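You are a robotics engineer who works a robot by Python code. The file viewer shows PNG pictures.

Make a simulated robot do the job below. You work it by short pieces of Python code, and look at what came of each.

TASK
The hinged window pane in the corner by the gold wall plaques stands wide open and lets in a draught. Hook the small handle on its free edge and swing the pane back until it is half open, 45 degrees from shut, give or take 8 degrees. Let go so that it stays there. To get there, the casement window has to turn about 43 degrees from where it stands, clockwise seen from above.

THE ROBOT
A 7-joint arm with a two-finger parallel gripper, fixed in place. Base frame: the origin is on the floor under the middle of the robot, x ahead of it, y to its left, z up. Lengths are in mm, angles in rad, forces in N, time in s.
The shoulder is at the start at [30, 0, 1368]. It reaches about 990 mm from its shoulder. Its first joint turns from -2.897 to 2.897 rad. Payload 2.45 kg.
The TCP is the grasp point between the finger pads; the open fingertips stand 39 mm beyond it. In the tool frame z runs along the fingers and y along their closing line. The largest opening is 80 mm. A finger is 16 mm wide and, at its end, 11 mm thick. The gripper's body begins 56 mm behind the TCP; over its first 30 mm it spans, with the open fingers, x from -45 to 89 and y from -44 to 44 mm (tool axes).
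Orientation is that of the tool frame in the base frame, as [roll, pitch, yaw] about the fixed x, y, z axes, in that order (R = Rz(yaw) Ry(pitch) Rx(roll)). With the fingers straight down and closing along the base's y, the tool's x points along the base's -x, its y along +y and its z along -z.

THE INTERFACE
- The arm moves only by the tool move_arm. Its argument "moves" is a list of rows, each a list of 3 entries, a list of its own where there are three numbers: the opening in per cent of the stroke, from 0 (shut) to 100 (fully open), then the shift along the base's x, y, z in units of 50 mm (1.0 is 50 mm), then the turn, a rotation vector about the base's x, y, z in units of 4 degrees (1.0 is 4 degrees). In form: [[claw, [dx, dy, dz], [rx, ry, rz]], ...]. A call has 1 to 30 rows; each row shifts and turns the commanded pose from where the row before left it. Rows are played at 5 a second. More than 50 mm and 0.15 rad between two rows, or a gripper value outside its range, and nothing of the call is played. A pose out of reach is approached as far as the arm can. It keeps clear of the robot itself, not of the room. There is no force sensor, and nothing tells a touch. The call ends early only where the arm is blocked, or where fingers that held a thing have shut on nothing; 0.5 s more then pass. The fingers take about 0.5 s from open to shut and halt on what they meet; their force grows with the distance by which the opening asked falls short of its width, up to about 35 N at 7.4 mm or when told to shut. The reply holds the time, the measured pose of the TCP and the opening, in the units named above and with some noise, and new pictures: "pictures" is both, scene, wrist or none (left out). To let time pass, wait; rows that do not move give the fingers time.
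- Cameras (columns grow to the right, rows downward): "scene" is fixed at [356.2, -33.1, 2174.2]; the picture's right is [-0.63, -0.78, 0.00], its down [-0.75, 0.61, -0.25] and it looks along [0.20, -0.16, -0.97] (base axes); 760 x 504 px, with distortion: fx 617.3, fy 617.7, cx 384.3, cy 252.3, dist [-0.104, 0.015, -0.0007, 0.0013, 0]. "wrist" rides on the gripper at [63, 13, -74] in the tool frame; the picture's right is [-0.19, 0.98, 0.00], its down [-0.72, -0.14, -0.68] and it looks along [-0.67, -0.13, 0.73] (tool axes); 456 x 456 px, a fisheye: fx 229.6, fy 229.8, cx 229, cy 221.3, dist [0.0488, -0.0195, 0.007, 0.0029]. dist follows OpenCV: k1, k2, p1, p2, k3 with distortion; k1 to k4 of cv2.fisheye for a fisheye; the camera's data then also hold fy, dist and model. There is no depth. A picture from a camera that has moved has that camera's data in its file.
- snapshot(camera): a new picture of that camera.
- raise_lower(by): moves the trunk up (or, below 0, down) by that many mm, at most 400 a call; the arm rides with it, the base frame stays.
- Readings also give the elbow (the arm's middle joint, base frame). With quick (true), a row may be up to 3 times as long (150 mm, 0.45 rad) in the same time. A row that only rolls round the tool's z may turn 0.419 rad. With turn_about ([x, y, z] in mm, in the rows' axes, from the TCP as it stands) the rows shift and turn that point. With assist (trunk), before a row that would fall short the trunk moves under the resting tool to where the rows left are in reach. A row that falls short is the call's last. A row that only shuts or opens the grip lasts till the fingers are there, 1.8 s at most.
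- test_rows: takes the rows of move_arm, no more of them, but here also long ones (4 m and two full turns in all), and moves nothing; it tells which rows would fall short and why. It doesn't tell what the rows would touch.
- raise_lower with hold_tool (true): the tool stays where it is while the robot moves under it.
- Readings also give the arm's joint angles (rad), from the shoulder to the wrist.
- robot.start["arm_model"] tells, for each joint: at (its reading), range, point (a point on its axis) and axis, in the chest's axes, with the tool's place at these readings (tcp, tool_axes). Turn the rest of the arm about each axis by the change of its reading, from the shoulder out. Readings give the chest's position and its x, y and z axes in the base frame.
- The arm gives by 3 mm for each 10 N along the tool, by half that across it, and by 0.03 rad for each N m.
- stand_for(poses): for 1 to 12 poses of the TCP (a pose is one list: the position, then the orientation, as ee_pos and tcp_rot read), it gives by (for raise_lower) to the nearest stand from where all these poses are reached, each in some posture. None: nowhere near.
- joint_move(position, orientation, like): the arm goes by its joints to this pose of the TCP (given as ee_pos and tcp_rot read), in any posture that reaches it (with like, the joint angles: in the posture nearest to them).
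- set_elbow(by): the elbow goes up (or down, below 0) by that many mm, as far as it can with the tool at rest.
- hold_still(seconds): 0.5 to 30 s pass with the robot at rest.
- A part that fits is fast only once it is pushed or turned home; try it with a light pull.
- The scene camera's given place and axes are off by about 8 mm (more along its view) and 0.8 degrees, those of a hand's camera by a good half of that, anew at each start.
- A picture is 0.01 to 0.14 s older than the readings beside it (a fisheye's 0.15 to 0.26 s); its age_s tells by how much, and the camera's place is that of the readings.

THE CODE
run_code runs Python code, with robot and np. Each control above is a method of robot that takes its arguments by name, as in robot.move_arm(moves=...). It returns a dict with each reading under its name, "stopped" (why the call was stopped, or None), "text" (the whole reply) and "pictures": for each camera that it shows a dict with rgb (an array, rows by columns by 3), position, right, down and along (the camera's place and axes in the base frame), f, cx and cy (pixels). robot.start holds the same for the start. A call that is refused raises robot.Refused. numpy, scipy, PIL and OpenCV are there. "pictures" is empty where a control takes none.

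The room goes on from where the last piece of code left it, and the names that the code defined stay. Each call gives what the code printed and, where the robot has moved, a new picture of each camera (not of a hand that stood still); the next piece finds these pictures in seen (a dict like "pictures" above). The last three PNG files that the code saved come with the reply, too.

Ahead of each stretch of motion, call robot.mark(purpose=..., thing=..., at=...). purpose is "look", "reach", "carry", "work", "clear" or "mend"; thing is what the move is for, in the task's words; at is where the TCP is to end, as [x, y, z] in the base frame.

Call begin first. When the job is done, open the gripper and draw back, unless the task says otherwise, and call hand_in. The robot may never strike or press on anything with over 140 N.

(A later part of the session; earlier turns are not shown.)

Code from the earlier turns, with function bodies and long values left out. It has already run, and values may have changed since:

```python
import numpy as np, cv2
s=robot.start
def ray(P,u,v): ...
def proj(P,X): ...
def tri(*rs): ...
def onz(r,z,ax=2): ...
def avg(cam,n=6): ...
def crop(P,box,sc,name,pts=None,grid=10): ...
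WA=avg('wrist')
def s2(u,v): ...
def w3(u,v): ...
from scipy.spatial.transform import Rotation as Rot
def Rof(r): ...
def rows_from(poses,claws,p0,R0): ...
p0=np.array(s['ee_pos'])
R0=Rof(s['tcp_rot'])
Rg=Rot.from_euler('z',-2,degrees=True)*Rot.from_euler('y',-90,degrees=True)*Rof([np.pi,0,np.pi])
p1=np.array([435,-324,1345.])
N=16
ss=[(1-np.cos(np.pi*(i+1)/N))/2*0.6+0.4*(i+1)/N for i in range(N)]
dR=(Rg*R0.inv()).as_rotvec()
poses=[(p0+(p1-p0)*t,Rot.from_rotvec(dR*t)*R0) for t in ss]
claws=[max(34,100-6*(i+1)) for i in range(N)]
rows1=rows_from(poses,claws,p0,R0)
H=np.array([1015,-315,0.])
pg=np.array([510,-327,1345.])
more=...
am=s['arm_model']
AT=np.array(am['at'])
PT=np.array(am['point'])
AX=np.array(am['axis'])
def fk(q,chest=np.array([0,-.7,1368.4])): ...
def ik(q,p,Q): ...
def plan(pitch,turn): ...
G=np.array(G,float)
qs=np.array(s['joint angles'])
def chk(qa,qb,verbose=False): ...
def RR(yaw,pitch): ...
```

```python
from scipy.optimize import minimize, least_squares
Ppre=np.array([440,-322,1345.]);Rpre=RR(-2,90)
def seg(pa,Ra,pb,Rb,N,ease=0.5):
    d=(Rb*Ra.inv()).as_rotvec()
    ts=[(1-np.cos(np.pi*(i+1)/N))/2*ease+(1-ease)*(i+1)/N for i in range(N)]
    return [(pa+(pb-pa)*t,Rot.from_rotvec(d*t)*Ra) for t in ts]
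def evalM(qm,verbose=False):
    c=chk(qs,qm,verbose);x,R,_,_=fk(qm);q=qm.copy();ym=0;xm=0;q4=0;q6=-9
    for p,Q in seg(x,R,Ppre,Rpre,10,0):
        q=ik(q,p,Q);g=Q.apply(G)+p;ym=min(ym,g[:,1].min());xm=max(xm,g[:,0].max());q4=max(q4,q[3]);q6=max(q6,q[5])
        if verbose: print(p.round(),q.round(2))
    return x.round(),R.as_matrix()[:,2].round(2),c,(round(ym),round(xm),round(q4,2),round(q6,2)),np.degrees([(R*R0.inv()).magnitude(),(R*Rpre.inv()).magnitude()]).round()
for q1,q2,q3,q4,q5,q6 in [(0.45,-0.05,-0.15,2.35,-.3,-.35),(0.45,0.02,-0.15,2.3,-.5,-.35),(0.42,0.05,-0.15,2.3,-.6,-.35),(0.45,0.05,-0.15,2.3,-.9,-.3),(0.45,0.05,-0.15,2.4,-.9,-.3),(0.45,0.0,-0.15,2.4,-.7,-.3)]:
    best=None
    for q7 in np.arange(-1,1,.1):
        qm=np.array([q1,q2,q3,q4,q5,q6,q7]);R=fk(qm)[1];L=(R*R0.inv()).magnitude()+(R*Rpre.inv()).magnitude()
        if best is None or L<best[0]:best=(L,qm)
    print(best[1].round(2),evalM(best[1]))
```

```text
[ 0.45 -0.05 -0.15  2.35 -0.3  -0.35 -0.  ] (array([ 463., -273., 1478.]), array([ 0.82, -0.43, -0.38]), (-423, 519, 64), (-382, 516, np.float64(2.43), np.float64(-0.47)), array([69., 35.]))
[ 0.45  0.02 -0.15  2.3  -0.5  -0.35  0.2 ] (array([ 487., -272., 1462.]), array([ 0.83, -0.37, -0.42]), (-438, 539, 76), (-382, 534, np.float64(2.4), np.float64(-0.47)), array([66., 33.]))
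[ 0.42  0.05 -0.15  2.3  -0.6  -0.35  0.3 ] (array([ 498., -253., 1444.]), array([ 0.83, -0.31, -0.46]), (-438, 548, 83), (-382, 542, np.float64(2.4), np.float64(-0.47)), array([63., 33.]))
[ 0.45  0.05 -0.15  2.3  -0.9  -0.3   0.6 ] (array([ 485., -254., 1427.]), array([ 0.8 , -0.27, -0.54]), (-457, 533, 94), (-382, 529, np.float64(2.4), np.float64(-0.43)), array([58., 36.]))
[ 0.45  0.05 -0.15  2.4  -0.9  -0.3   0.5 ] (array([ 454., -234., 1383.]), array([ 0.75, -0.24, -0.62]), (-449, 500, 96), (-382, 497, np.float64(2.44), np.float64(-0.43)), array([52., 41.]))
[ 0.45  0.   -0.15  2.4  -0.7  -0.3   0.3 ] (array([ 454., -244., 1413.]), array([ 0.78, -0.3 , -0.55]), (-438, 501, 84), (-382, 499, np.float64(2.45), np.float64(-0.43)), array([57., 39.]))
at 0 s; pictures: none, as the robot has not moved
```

```python
def singular_pose(P,q3=-0.2):
    f=lambda v: fk(np.array([v[0],v[1],q3,v[2],0,0,0]))[0]-P
    v=least_squares(f,[.5,0,2.3]).x
    best=None
    for q7 in np.arange(-1.2,1,.02):
        qm=np.array([v[0],v[1],q3,v[2],0,0,q7]);R=fk(qm)[1];L=(R*R0.inv()).magnitude()+(R*Rpre.inv()).magnitude()
        if best is None or L<best[0]:best=(L,qm,R)
    return best
def path_via(P,Rm,N=18,ease=.4):
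    a=(Rm*R0.inv()).as_rotvec();b=(Rpre*R0.inv()).as_rotvec()
    l1=np.linalg.norm(a);l2=(Rpre*Rm.inv()).magnitude();tm=l1/(l1+l2)
    out=[]
    for i in range(N):
        t=(1-np.cos(np.pi*(i+1)/N))/2*ease+(1-ease)*(i+1)/N
        w=t*(1-t)/(tm*(1-tm))
        out.append((p0+(Ppre-p0)*t+w*(P-p0-(Ppre-p0)*tm),Rot.from_rotvec(b*t+w*(a-b*tm))*R0))
    return out
for P in [(430,-295,1430),(430,-295,1400),(430,-295,1460)]:
  for q3 in(-0.5,-0.2,0.1):
    P=np.array(P,float);L,qm,Rm=singular_pose(P,q3)
    ps=path_via(P,Rm)
    g=np.vstack([Q.apply(G)+p for p,Q in ps])
    ext=[(Ppre,Rpre*Rot.from_euler('z',-a)) for a in(.9,1.8,2.6)]
    r=robot.test_rows(moves=rows_from(ps+ext,[34]*30,p0,R0))['text']
    print(P,qm.round(2),round(np.degrees(L)),g[:,1].min().round(),g[:,0].max().round(),r[:200])
```

```text
[ 430. -295. 1430.] [ 0.13 -0.02 -0.5   2.3   0.    0.   -0.44] 103 -387.0 491.0 every row is in reach
[ 430. -295. 1430.] [ 0.43 -0.02 -0.2   2.3   0.    0.   -0.44] 103 -387.0 491.0 every row is in reach
[ 430. -295. 1430.] [ 0.73 -0.02  0.1   2.3   0.    0.   -0.44] 103 -387.0 491.0 every row is in reach
[ 430. -295. 1400.] [ 0.14  0.04 -0.5   2.3   0.    0.   -0.44] 103 -387.0 492.0 every row is in reach
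[ 430. -295. 1400.] [ 0.43  0.03 -0.2   2.3   0.    0.   -0.46] 102 -387.0 492.0 every row is in reach
[ 430. -295. 1400.] [ 0.73  0.03  0.1   2.3   0.    0.   -0.46] 102 -387.0 492.0 every row is in reach
[ 430. -295. 1460.] [ 0.13 -0.08 -0.5   2.29  0.    0.   -0.44] 103 -387.0 490.0 every row is in reach
[ 430. -295. 1460.] [ 0.43 -0.07 -0.2   2.29  0.    0.   -0.42] 104 -387.0 491.0 every row is in reach
[ 430. -295. 1460.] [ 0.74 -0.07  0.1   2.29  0.    0.   -0.4 ] 105 -387.0 491.0 every row is in reach
at 0 s; pictures: scene, wrist
```

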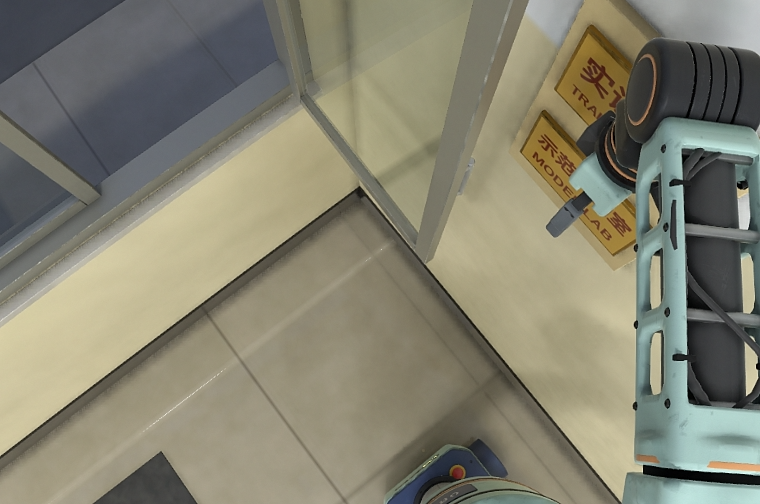

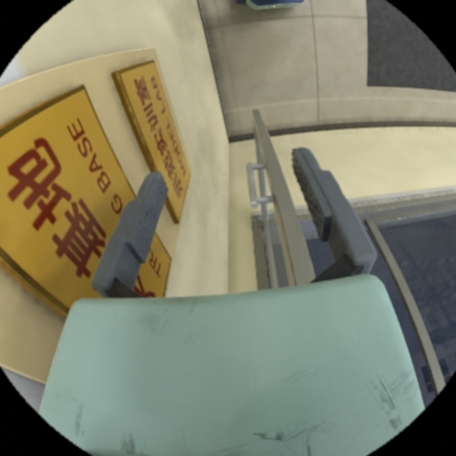

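```python
ext=[(Ppre,Rpre*Rot.from_euler('z',-a)) for a in(.9,1.8,2.6,0,-2.2)]
print('direct',robot.test_rows(moves=rows_from(seg(p0,R0,Ppre,Rpre,18)+ext,[34]*30,p0,R0))['text'][:150])
P=np.array([425,-298,1435.]);L,qm,Rm=singular_pose(P)
for dy in(-8,-4,-2,0,2,4,8):
    ps=path_via(P,Rot.from_euler('z',dy,degrees=True)*Rm)
    print(dy,robot.test_rows(moves=rows_from(ps+ext,[34]*30,p0,R0))['text'][:150])
ps=path_via(P,Rm,N=20)
claws=[max(34,100-5*(i+1)) for i in range(20)]
rows1=rows_from(ps,claws,p0,R0)
for (p,Q),r in zip(ps,rows1):
    g=Q.apply(G)+p
    print(p.round(),Q.as_matrix()[:,2].round(2),(p-204*Q.as_matrix()[:,2]).round(),g[:,1].min().round(),g[:,0].max().round(),round(np.linalg.norm(r[2])*4,1))
```

```text
direct every row is in reach
-8 every row is in reach
-4 every row is in reach
-2 every row is in reach
0 every row is in reach
2 every row is in reach
4 every row is in reach
8 every row is in reach
[ 394. -327. 1573.] [ 0.05 -0.06 -1.  ] [ 384. -316. 1777.] -388.0 445.0 4.4
[ 397. -323. 1560.] [ 0.1  -0.12 -0.99] [ 376. -299. 1762.] -384.0 440.0 4.8
[ 400. -319. 1546.] [ 0.16 -0.18 -0.97] [ 368. -282. 1744.] -380.0 439.0 5.2
[ 404. -314. 1530.] [ 0.22 -0.24 -0.95] [ 359. -265. 1723.] -375.0 441.0 5.5
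[ 407. -310. 1515.] [ 0.28 -0.3  -0.91] [ 350. -249. 1700.] -372.0 441.0 5.6
[ 411. -307. 1498.] [ 0.35 -0.35 -0.87] [ 340. -234. 1675.] -369.0 443.0 5.6
[ 415. -303. 1482.] [ 0.42 -0.4  -0.82] [ 330. -222. 1648.] -367.0 451.0 5.6
[ 419. -301. 1465.] [ 0.48 -0.43 -0.76] [ 320. -213. 1621.] -365.0 459.0 5.6
[ 422. -299. 1449.] [ 0.55 -0.45 -0.7 ] [ 309. -207. 1592.] -363.0 466.0 5.5
[ 425. -298. 1434.] [ 0.62 -0.46 -0.64] [ 299. -205. 1564.] -362.0 472.0 5.5
[ 428. -298. 1420.] [ 0.69 -0.45 -0.57] [ 288. -206. 1537.] -362.0 477.0 5.5
[ 431. -299. 1407.] [ 0.75 -0.43 -0.51] [ 278. -211. 1510.] -362.0 482.0 5.5
[ 433. -300. 1395.] [ 0.81 -0.4  -0.44] [ 268. -219. 1484.] -364.0 485.0 5.6
[ 435. -302. 1384.] [ 0.86 -0.36 -0.37] [ 260. -230. 1460.] -365.0 487.0 5.6
[ 436. -305. 1375.] [ 0.9  -0.31 -0.3 ] [ 252. -243. 1437.] -367.0 488.0 5.6
[ 437. -308. 1367.] [ 0.94 -0.25 -0.24] [ 246. -257. 1415.] -369.0 488.0 5.6
[ 438. -312. 1360.] [ 0.97 -0.19 -0.17] [ 241. -272. 1395.] -373.0 487.0 5.4
[ 439. -315. 1354.] [ 0.98 -0.14 -0.11] [ 238. -287. 1376.] -376.0 485.0 5.1
[ 440. -319. 1349.] [ 1.   -0.08 -0.05] [ 237. -302. 1360.] -379.0 483.0 4.8
[ 440. -322. 1345.] [ 1.   -0.03  0.  ] [ 236. -315. 1345.] -382.0 481.0 4.3
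at 0 s; pictures: scene, wrist
```

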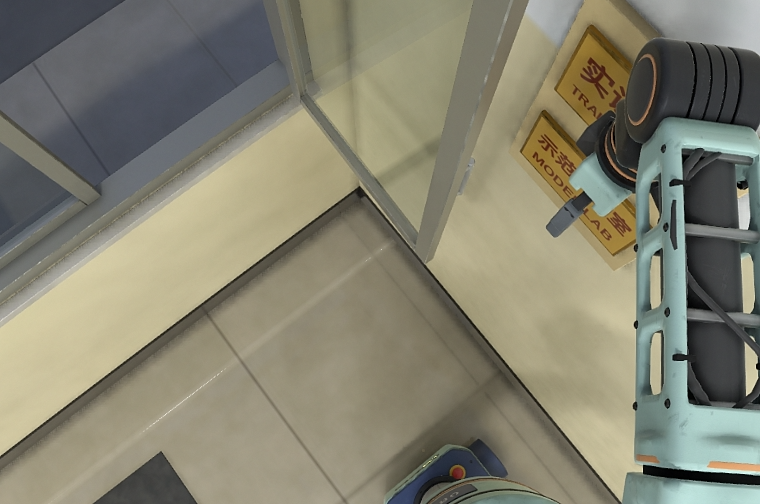

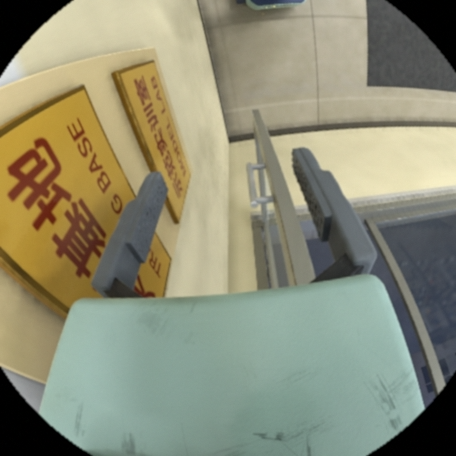

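```python
for name,pp in [('direct',seg(p0,R0,Ppre,Rpre,16)),('via',path_via(P,Rm,N=16))]:
    for sg in(-1,1):
        ext=[(Ppre,Rpre*Rot.from_euler('z',sg*a)) for a in np.arange(1,15)*0.41]
        print(name,sg,robot.test_rows(moves=rows_from(pp+ext,[34]*30,p0,R0))['text'][:260])
def swing(pg,Rg,H,angs): return [(H+Rot.from_euler('z',-a,degrees=True).apply(pg-H),Rot.from_euler('z',-a,degrees=True)*Rg) for a in angs]
for name,pp in [('direct',seg(p0,R0,Ppre,Rpre,16))]+[('via%d'%dy,path_via(P,Rot.from_euler('z',dy,degrees=True)*Rm,N=18)) for dy in (-8,-4,0,4,8)]:
    ext=swing(pg,Rpre,H,np.arange(0,72,6))
    print(name,robot.test_rows(moves=rows_from(pp+ext,[34]*30,p0,R0))['text'][:260])
```

```text
direct -1 would fall short: row 27, 28, 29, 30 (row 27: joint 5, 7 at its end (1 is at the shoulder); short by 2.0 mm and 0.314 rad; another posture of the arm reaches the last pose; with assist the robot looks for a place from which the rows are in reach)
direct 1 every row is in reach
via -1 would fall short: row 27, 28, 29, 30 (row 27: joint 5, 7 at its end (1 is at the shoulder); short by 2.0 mm and 0.314 rad; another posture of the arm reaches the last pose; with assist the robot looks for a place from which the rows are in reach)
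via 1 every row is in reach
direct every row is in reach
via-8 every row is in reach
via-4 would fall short: row 22, 23, 24, 25, 26, 27, 28, 29, 30 (row 22: joint 5, 7 at its end (1 is at the shoulder); short by 51.0 mm and 0.105 rad; another posture of the arm reaches the last pose; with assist the robot looks for a place from which the rows are in
via0 would fall short: row 22, 23, 24, 25, 26, 27, 28, 29, 30 (row 22: joint 5, 7 at its end (1 is at the shoulder); short by 51.0 mm and 0.105 rad; another posture of the arm reaches the last pose; with assist the robot looks for a place from which the rows are in
via4 would fall short: row 22, 23, 24, 25, 26, 27, 28, 29, 30 (row 22: joint 5, 7 at its end (1 is at the shoulder); short by 51.0 mm and 0.105 rad; another posture of the arm reaches the last pose; with assist the robot looks for a place from which the rows are in
via8 every row is in reach
at 0 s; pictures: scene, wrist
```

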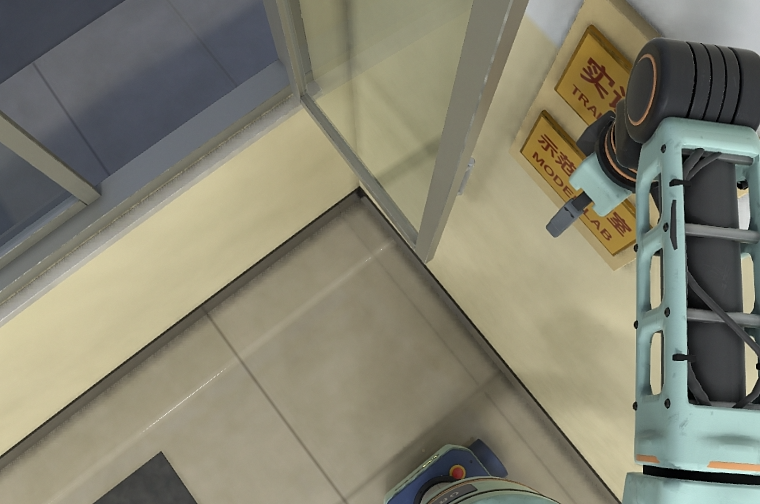

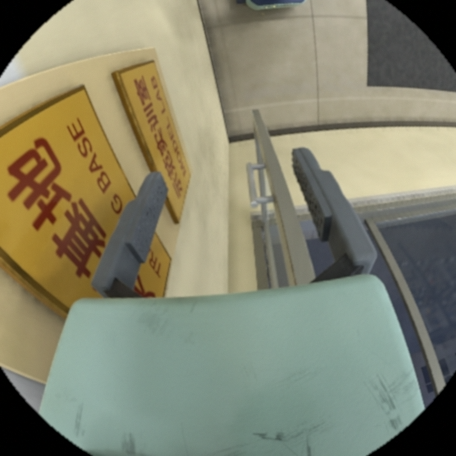

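```python
Gopen=G.copy()
G=Gopen.copy();G[:12,1]-=np.sign(G[:12,1])*26
def jlen(qa,qb):
    X=np.array([fk(qa+(qb-qa)*t)[0] for t in np.linspace(0,1,15)]);return np.linalg.norm(np.diff(X,axis=0),axis=1).sum()
ps=path_via(P,Rm,N=20)
q=qs.copy();QA=[]
for p,Q in ps[:9]:
    q=ik(q,p,Q);QA.append(q);print(p.round(),q.round(2))
QB={};q=np.array([.94,.54,-.07,2.35,-.97,-1.45,.23])
for i in range(19,10,-1):
    q=ik(q,*ps[i]);QB[i]=q;print(i,ps[i][0].round(),q.round(2))
for a in(5,6,7):
    for b in(13,15,17,19): print(a,b,chk(QA[a],QB[b]),round(jlen(QA[a],QB[b])),round(np.linalg.norm(ps[a][0]-ps[b][0])))
chk(QA[6],QB[19],True)
```

```text
[ 394. -327. 1573.] [ 0.55  0.15 -0.2   1.5   0.02  1.43 -0.73]
[ 397. -323. 1560.] [ 0.53  0.11 -0.2   1.59  0.    1.3  -0.68]
[ 400. -319. 1546.] [ 0.52  0.06 -0.19  1.69 -0.03  1.16 -0.62]
[ 404. -314. 1530.] [ 0.5   0.03 -0.18  1.78 -0.06  1.01 -0.56]
[ 407. -310. 1515.] [ 0.49 -0.01 -0.17  1.88 -0.09  0.85 -0.49]
[ 411. -307. 1498.] [ 0.48 -0.03 -0.16  1.98 -0.13  0.68 -0.42]
[ 415. -303. 1482.] [ 0.48 -0.05 -0.15  2.07 -0.17  0.52 -0.34]
[ 419. -301. 1465.] [ 0.49 -0.06 -0.14  2.16 -0.21  0.34 -0.27]
[ 422. -299. 1449.] [ 0.5  -0.05 -0.13  2.24 -0.25  0.17 -0.2 ]
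19 [ 440. -322. 1345.] [ 0.93  0.54 -0.06  2.34 -0.96 -1.45  0.23]
18 [ 440. -319. 1349.] [ 0.91  0.49 -0.07  2.38 -0.91 -1.37  0.22]
17 [ 439. -315. 1354.] [ 0.87  0.43 -0.07  2.41 -0.85 -1.27  0.2 ]
16 [ 438. -312. 1360.] [ 0.84  0.36 -0.08  2.43 -0.78 -1.16  0.18]
15 [ 437. -308. 1367.] [ 0.8   0.29 -0.08  2.45 -0.71 -1.03  0.16]
14 [ 436. -305. 1375.] [ 0.75  0.22 -0.08  2.46 -0.64 -0.88  0.13]
13 [ 435. -302. 1384.] [ 0.71  0.16 -0.07  2.46 -0.57 -0.72  0.1 ]
12 [ 433. -300. 1395.] [ 0.68  0.09 -0.07  2.44 -0.51 -0.55  0.06]
11 [ 431. -299. 1407.] [ 0.65  0.04 -0.06  2.41 -0.44 -0.37  0.01]
5 13 (-389, 481, 44) 153 116
5 15 (-412, 490, 63) 197 134
5 17 (-432, 501, 80) 237 147
5 19 (-447, 514, 93) 270 157
6 13 (-378, 480, 34) 126 99
6 15 (-398, 490, 51) 166 117
6 17 (-416, 501, 66) 203 131
6 19 (-429, 513, 79) 234 140
7 13 (-368, 480, 25) 100 83
7 15 (-385, 489, 40) 136 101
7 17 (-400, 500, 53) 170 114
7 19 (-412, 512, 65) 199 124
0.0 [ 415. -303. 1482.] [ 0.42 -0.4  -0.82] -343.0 445.0 [  43.  -14. 1776.] [ 330. -222. 1648.]
0.05 [ 422. -319. 1473.] [ 0.44 -0.44 -0.78] -360.0 453.0 [  54.  -20. 1775.] [ 332. -230. 1632.]
0.1 [ 428. -334. 1464.] [ 0.47 -0.47 -0.75] -376.0 460.0 [  64.  -27. 1774.] [ 332. -238. 1617.]
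0.15 [ 434. -347. 1456.] [ 0.5  -0.49 -0.71] -389.0 468.0 [  73.  -34. 1773.] [ 332. -246. 1601.]
0.2 [ 440. -358. 1448.] [ 0.53 -0.51 -0.67] -401.0 475.0 [  83.  -41. 1771.] [ 331. -254. 1585.]
0.25 [ 446. -367. 1439.] [ 0.57 -0.52 -0.64] -410.0 482.0 [  92.  -49. 1769.] [ 330. -261. 1569.]
0.3 [ 451. -375. 1431.] [ 0.61 -0.53 -0.6 ] -418.0 488.0 [ 100.  -57. 1766.] [ 327. -268. 1553.]
0.35 [ 455. -381. 1422.] [ 0.64 -0.52 -0.56] -424.0 494.0 [ 108.  -65. 1763.] [ 324. -275. 1537.]
0.4 [ 459. -385. 1414.] [ 0.68 -0.51 -0.53] -428.0 499.0 [ 116.  -74. 1760.] [ 321. -281. 1521.]
0.45 [ 463. -387. 1405.] [ 0.72 -0.49 -0.49] -429.0 504.0 [ 124.  -83. 1757.] [ 316. -287. 1505.]
0.5 [ 466. -387. 1397.] [ 0.76 -0.47 -0.45] -429.0 508.0 [ 130.  -92. 1753.] [ 311. -292. 1490.]
0.55 [ 468. -385. 1389.] [ 0.8  -0.44 -0.42] -427.0 511.0 [ 137. -102. 1749.] [ 306. -297. 1474.]
0.6 [ 469. -382. 1381.] [ 0.83 -0.4  -0.38] -423.0 513.0 [ 143. -112. 1744.] [ 300. -301. 1459.]
0.65 [ 470. -378. 1374.] [ 0.87 -0.36 -0.34] -417.0 513.0 [ 148. -122. 1739.] [ 293. -305. 1444.]
0.7 [ 469. -372. 1367.] [ 0.9  -0.32 -0.3 ] -413.0 513.0 [ 153. -132. 1734.] [ 286. -308. 1429.]
0.75 [ 467. -366. 1361.] [ 0.93 -0.27 -0.26] -409.0 511.0 [ 158. -143. 1729.] [ 278. -311. 1414.]
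0.8 [ 464. -358. 1356.] [ 0.95 -0.22 -0.22] -402.0 508.0 [ 162. -153. 1723.] [ 271. -313. 1400.]
0.85 [ 460. -349. 1351.] [ 0.97 -0.17 -0.17] -395.0 503.0 [ 165. -164. 1717.] [ 262. -314. 1385.]
0.9 [ 455. -340. 1348.] [ 0.99 -0.12 -0.12] -386.0 497.0 [ 168. -175. 1710.] [ 254. -315. 1372.]
0.95 [ 448. -331. 1346.] [ 1.   -0.08 -0.06] -378.0 489.0 [ 170. -186. 1704.] [ 245. -315. 1358.]
1.0 [ 440. -322. 1345.] [ 1.   -0.03 -0.  ] -375.0 480.0 [ 172. -196. 1697.] [ 236. -315. 1345.]
at 0 s; pictures: none, as the robot has not moved
```

```python
robot.mark(purpose='reach',thing='small handle on the window pane',at=[510,-327,1345])
legs=ps[:8]
r=robot.move_arm(moves=rows_from(legs,[92,84,76,68,60,52,44,36],p0,R0),pictures='both')
print(r['text']);cmd=legs[-1]
W1=avg('wrist',4);S1=avg('scene',4);r1=r
```

```text
clock: 2.3
ee_pos: [415.1, -302.4, 1477.5]
tcp_rot: [-2.759, 0.523, 3.068]
grip_width: 28.9
joint angles: [0.478, -0.054, -0.155, 2.094, -0.168, 0.471, -0.333]
elbow: [40.5, -14.0, 1772.3]
out of reach, approached as far as the arm can: row 8 (row 8: the arm would meet the robot's body; short by 13.0 mm and 0.07 rad)
joints allow a turn about the tool's z of: [3.316, -2.618]
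trunk travel left (down, up): [-397.0, 143.0]
chest position: [-0.1, -0.6, 1368.4]
chest axes: [[1.0, -0.0003, -0.0002], [0.0003, 1.0, 0.0], [0.0002, 0.0, 1.0]]
at 2 s; pictures: scene, wrist
```

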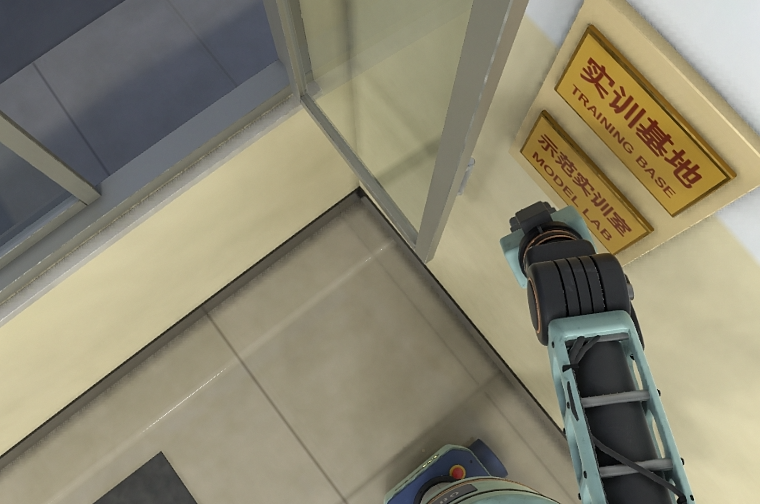

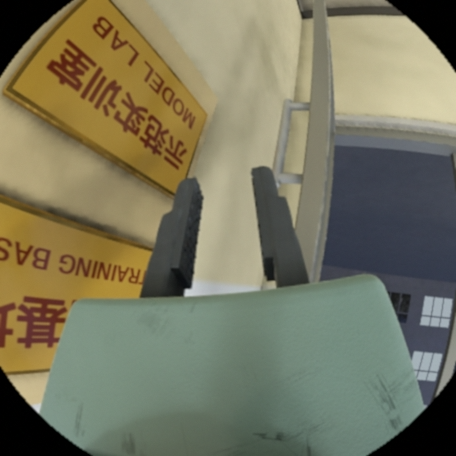

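```python
qn=np.array(r['joint angles']);print(fk(qn)[0],r['ee_pos'])
for b in(12,13,14): print(b,chk(qn,QB[b]))
crop(W1,(255,80,345,200),10,'w.png')
print(W1['position'],W1['along'])
pn=np.array(r['ee_pos']);Rn=Rof(r['tcp_rot'])
print(robot.test_rows(moves=rows_from(ps[7:],[36]*30,pn,Rn))['text'])
print(robot.stand_for(poses=[list(p)+list(Q.as_euler('xyz')) for p,Q in [ps[13],ps[16],ps[19]]+swing(pg,Rpre,H,[0,15,30,45])])['text'])
```

```text
[ 415.25339692 -303.67981252 1478.17896105] [415.1, -302.4, 1477.5]
12 (-367, 477, 24)
13 (-376, 480, 32)
14 (-386, 484, 40)
[ 332.  -258.9 1500.4] [ 0.8632 -0.4592 -0.2097]
would fall short: row 1, 2, 3, 4, 5, 6, 7, 8, 9, 10, 11, 12, 13 (row 1: the arm would meet the robot's body; short by 12.0 mm and 0.07 rad; another posture of the arm reaches the last pose; with assist the robot looks for a place from which the rows are in reach)
by: 0.0
at 2 s; pictures: scene, wrist, w.png
```

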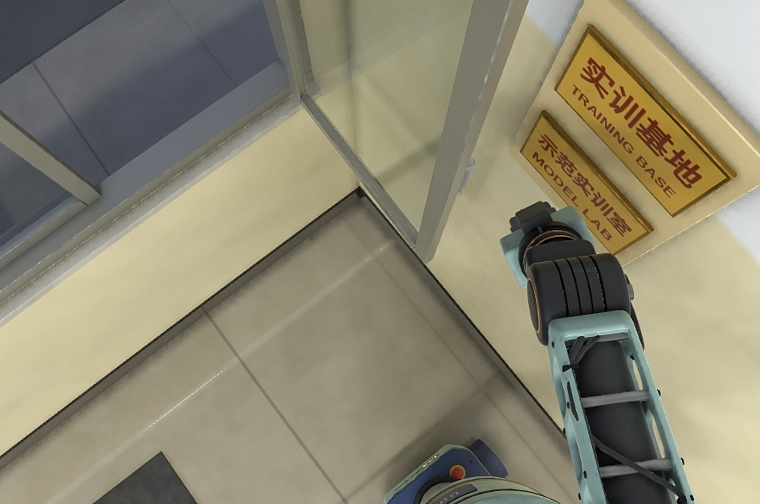

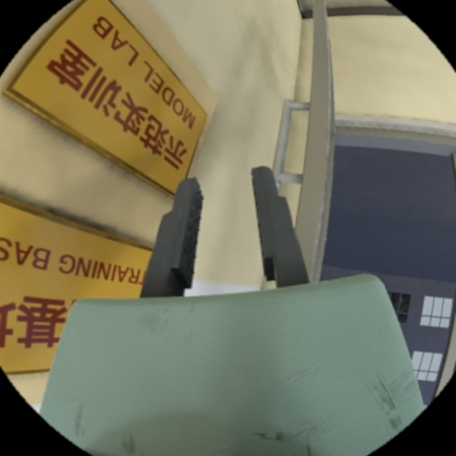

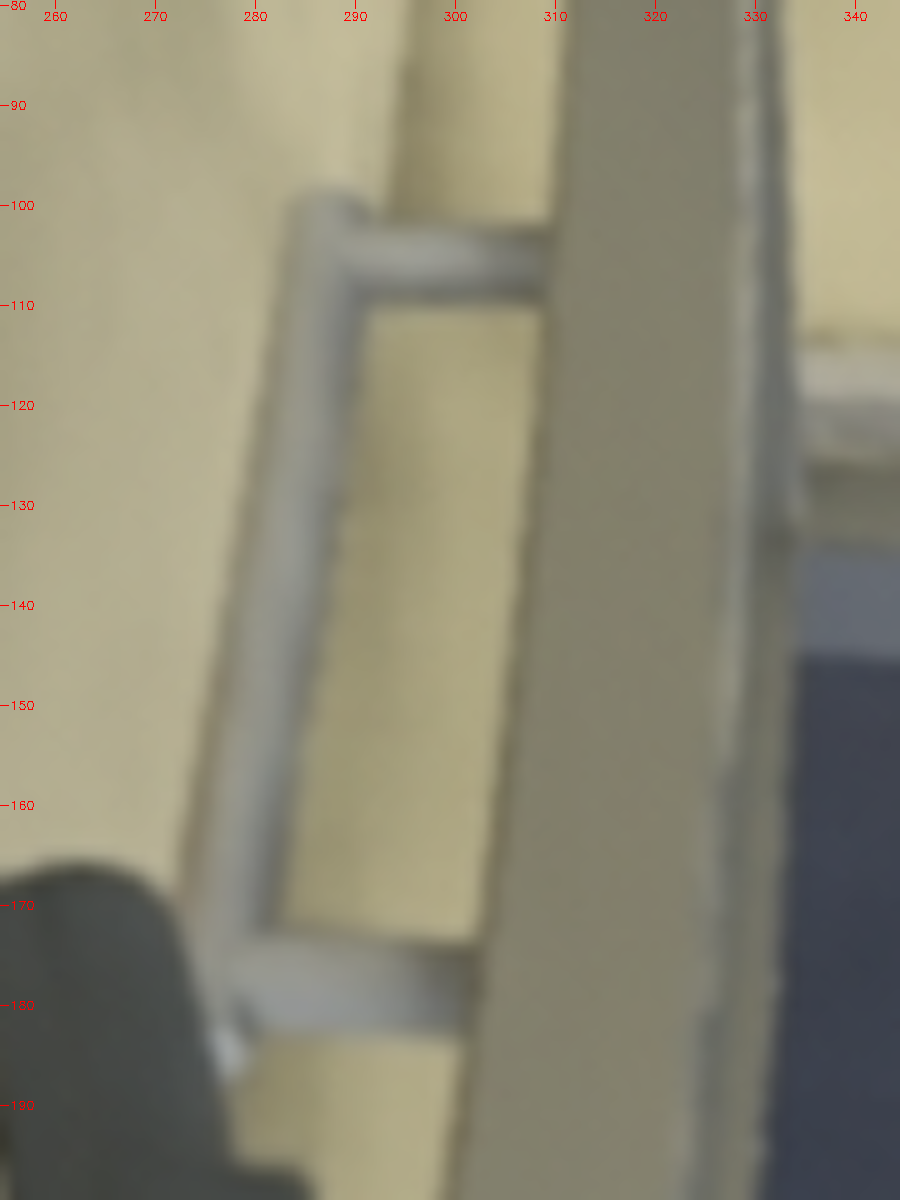

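```python
def T(rows):
    t=robot.test_rows(moves=rows)['text'];return 'ok' if t.startswith('every') else t[17:140]
for i in range(3):
    for sg in(-1,1):
        d=[0,0,0];d[i]=sg*.4
        print('shift',d,T([[36,d,[0,0,0]]]))
        d=[0,0,0];d[i]=sg*1.5
        print('turn',d,T([[36,[0,0,0],d]]))
for j in range(7):
    for sg in(-1,1):
        q=qn.copy();q[j]+=sg*.15
        x,R,_,_=fk(q);x0,Rr,_,_=fk(qn)
        print('joint',j+1,sg,T(rows_from([(x,R)],[36],x0,Rr)))
print(tri(ray(WA,253.2,199.6),ray(W1,276.5,177)),tri(ray(WA,249,166.8),ray(W1,286.8,105.6)))
```

```text
shift [-0.4, 0, 0]  row 1 (row 1: the arm would meet the robot's body; short by 20.0 mm and 0.0 rad; the last pose is in reach with the trunk 
turn [-1.5, 0, 0]  row 1 (row 1: the arm would meet the robot's body; short by 0.0 mm and 0.105 rad; the last pose is in reach with the trunk
shift [0.4, 0, 0] ok
turn [1.5, 0, 0] ok
shift [0, -0.4, 0] ok
turn [0, -1.5, 0]  row 1 (row 1: the arm would meet the robot's body; short by 0.0 mm and 0.105 rad; the last pose is in reach with the trunk
shift [0, 0.4, 0]  row 1 (row 1: the arm would meet the robot's body; short by 20.0 mm and 0.0 rad; the last pose is in reach with the trunk 
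turn [0, 1.5, 0] ok
shift [0, 0, -0.4] ok
turn [0, 0, -1.5] ok
shift [0, 0, 0.4]  row 1 (row 1: the arm would meet the robot's body; short by 20.0 mm and 0.0 rad; the last pose is in reach with the trunk 
turn [0, 0, 1.5]  row 1 (row 1: the arm would meet the robot's body; short by 0.0 mm and 0.105 rad; another posture of the arm reaches the l
joint 1 -1  row 1 (row 1: the arm would meet the robot's body; short by 72.0 mm and 0.14 rad; the last pose is in reach with the trunk
joint 1 1  row 1 (row 1: the arm would meet the robot's body; short by 74.0 mm and 0.14 rad; the last pose is in reach with the trunk
joint 2 -1  row 1 (row 1: the arm would meet the robot's body; short by 74.0 mm and 0.14 rad; another posture of the arm reaches the l
joint 2 1 ok
joint 3 -1  row 1 (row 1: the arm would meet the robot's body; short by 74.0 mm and 0.14 rad; the last pose is in reach with the trunk
joint 3 1  row 1 (row 1: the arm would meet the robot's body; short by 73.0 mm and 0.14 rad; the last pose is in reach with the trunk
joint 4 -1  row 1 (row 1: the arm would meet the robot's body; short by 83.0 mm and 0.14 rad; the last pose is in reach with the trunk
joint 4 1  row 1 (row 1: the arm would meet the robot's body; short by 82.0 mm and 0.14 rad; the last pose is in reach with the trunk
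joint 5 -1 ok
joint 5 1 ok
joint 6 -1  row 1 (row 1: the arm would meet the robot's body; short by 29.0 mm and 0.14 rad; the last pose is in reach with the trunk
joint 6 1  row 1 (row 1: the arm would meet the robot's body; short by 29.0 mm and 0.14 rad; the last pose is in reach with the trunk
joint 7 -1 ok
joint 7 1 ok
(array([ 528.7, -324.2, 1402.2]), [1.0, 1.0]) (array([ 528.6, -324.3, 1308.4]), [0.4, 0.4])
at 2 s; pictures: scene, wrist
```

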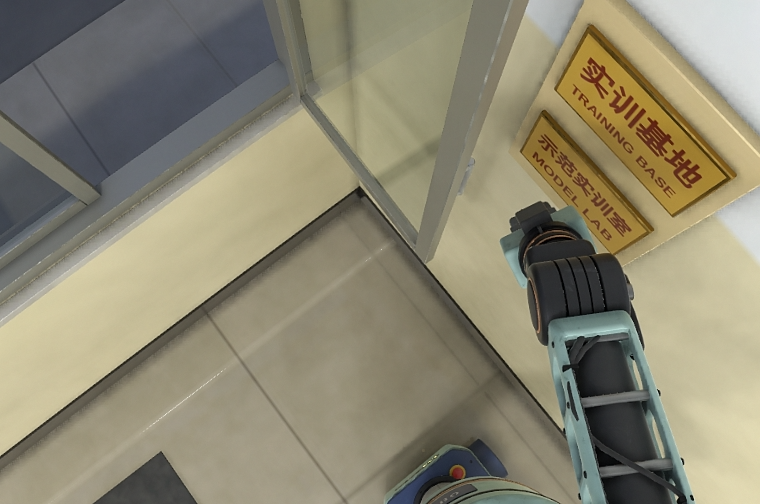

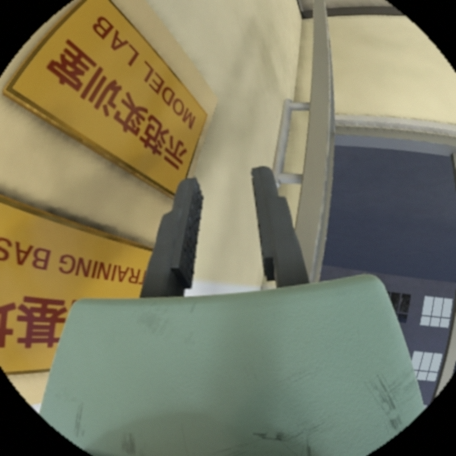

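```python
Ppre=np.array([438,-321,1355.])
pM=np.array([435,-303,1388.]);RM=ps[13][1]
qM=ik(QB[13],pM,RM);print(qM.round(2),chk(qn,qM))
try:
    r=robot.joint_move(position=pM.tolist(),orientation=RM.as_euler('xyz').tolist(),like=qM.tolist())
    print(r['text']);r2=r
    W2=avg('wrist',4);S2=avg('scene',4)
except robot.Refused as e: print('refused',e)
```

```text
[ 0.72  0.15 -0.07  2.45 -0.58 -0.71  0.11] (-377, 480, 32)
clock: 4.9
ee_pos: [434.9, -302.3, 1387.0]
tcp_rot: [-2.658, 1.14, -3.009]
grip_width: 28.9
joint angles: [0.661, 0.15, -0.133, 2.454, -0.592, -0.723, 0.122]
elbow: [106.1, -62.9, 1764.3]
trunk travel left (down, up): [-397.0, 143.0]
chest position: [-0.4, -0.7, 1368.4]
chest axes: [[1.0, 0.0004, -0.0002], [-0.0004, 1.0, 0.0001], [0.0002, -0.0001, 1.0]]
at 5 s; pictures: scene, wrist
```

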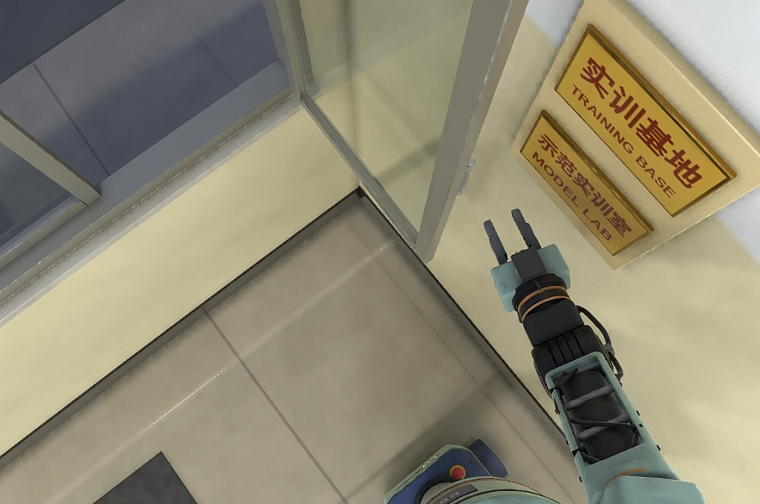

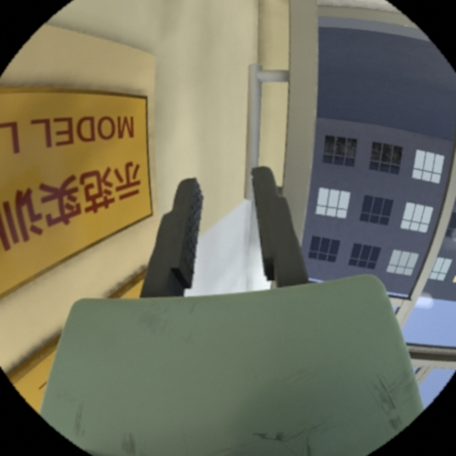

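```python
crop(W2,(165,0,345,300),5,'w.png')
crop(S2,(470,195,560,275),12,'sc.png')
Wb=dict(W2);Wb['rgb']=(255*(W2['rgb']/255.)**.6).astype(np.uint8)
crop(Wb,(135,155,320,305),8,'s.png')
```

```text
at 5 s; pictures: w.png, sc.png, s.png
```

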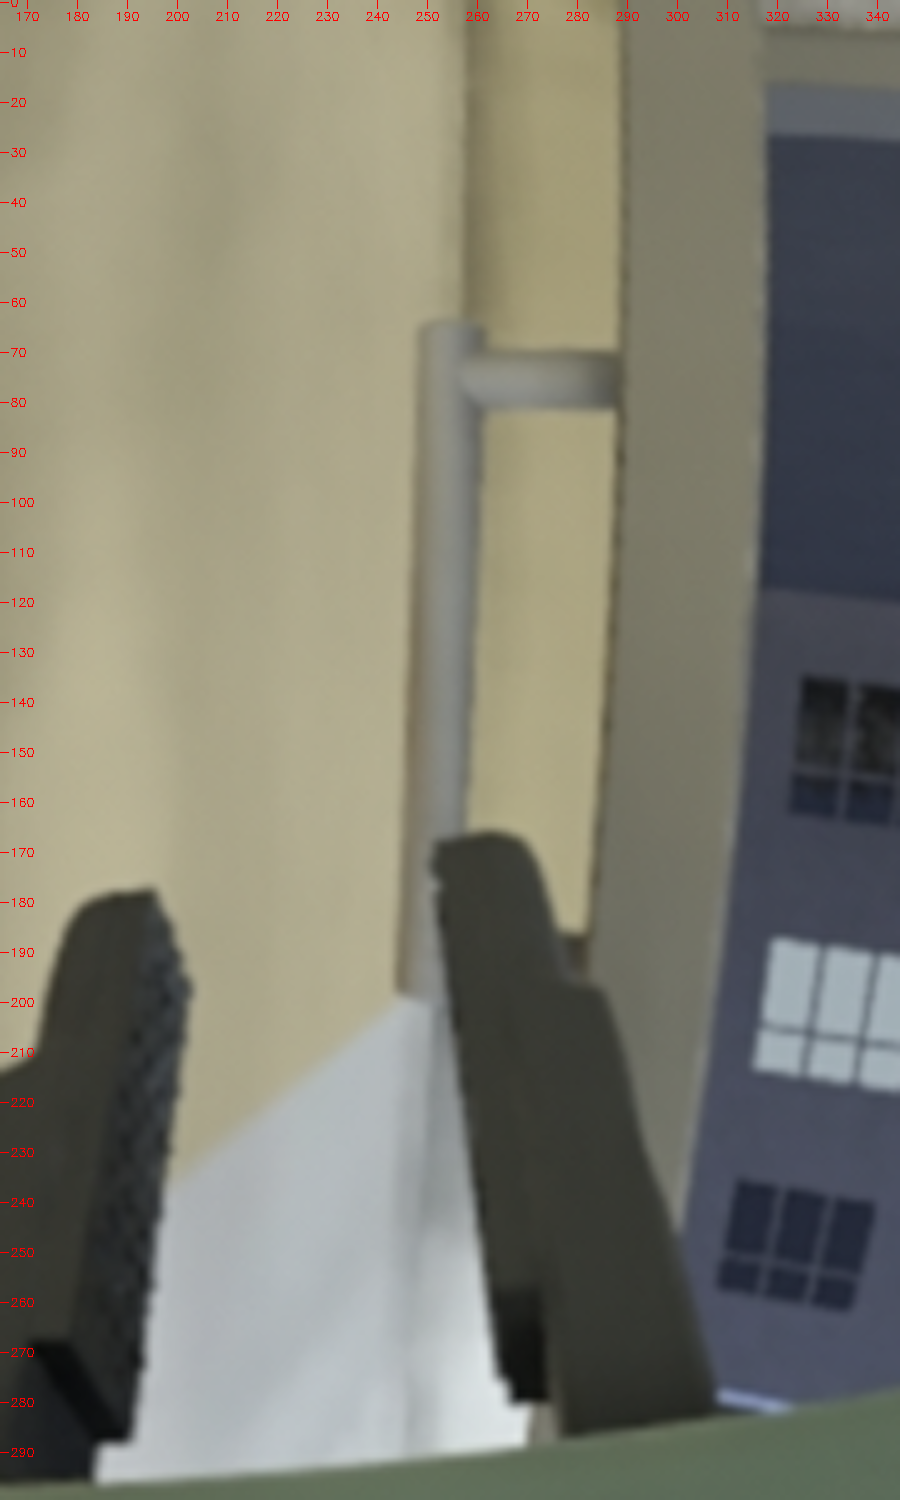

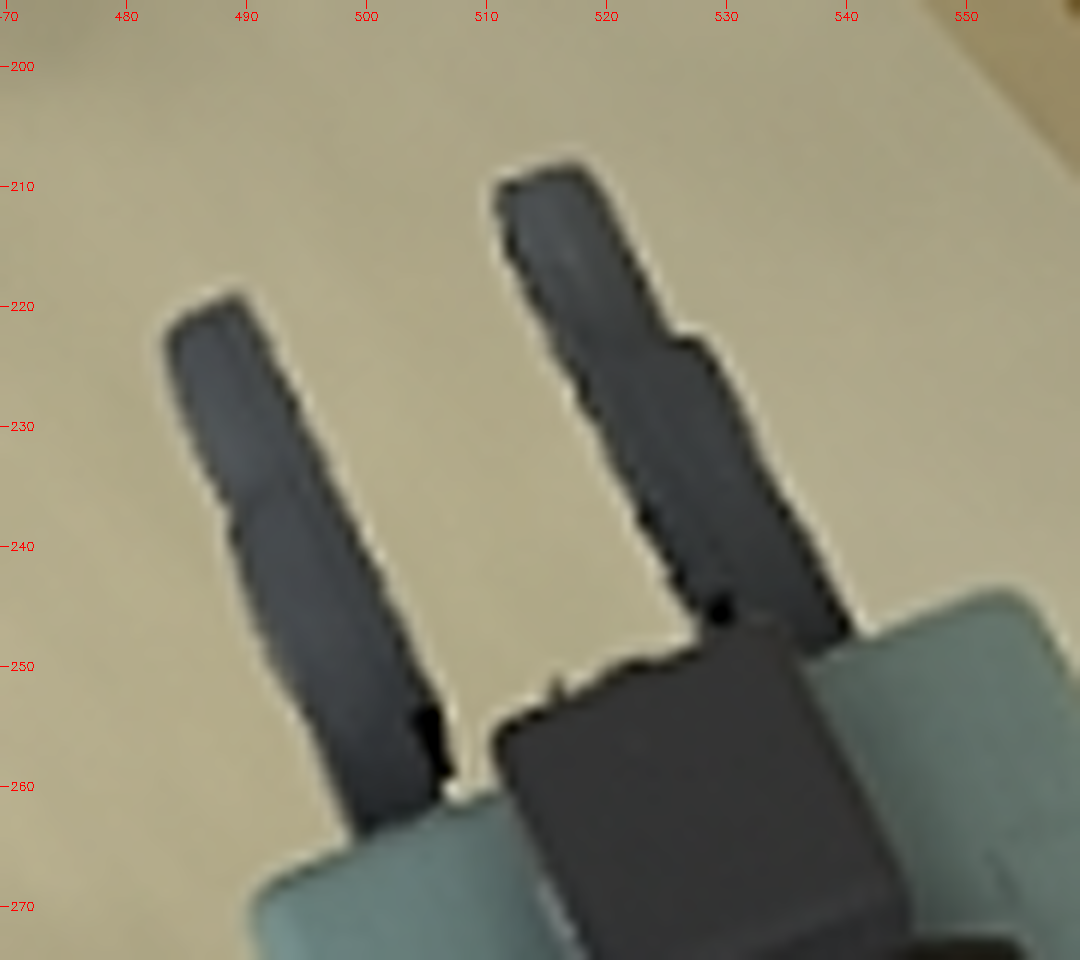

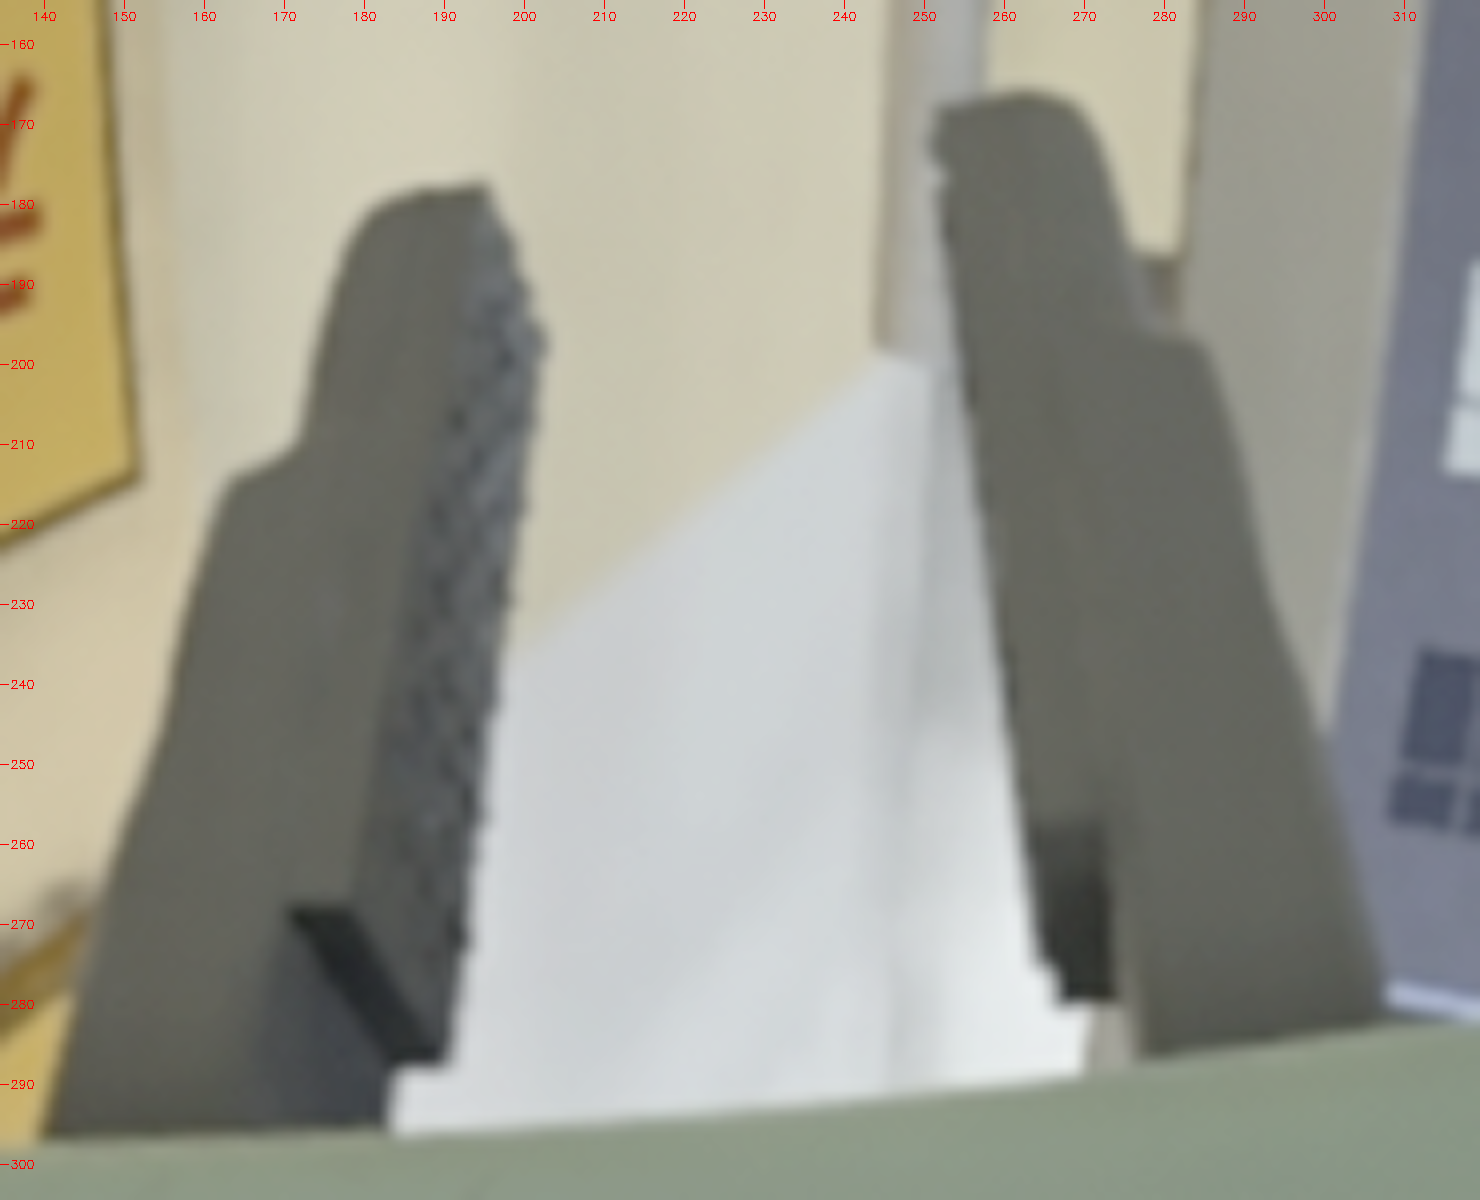

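```python
crop(W2,(0,0,456,456),3,'w.png',grid=20)
crop(W1,(0,0,456,456),3,'s.png',grid=20)
crop(S2,(490,10,760,280),5,'sc.png')
```

```text
at 5 s; pictures: w.png, s.png, sc.png
```

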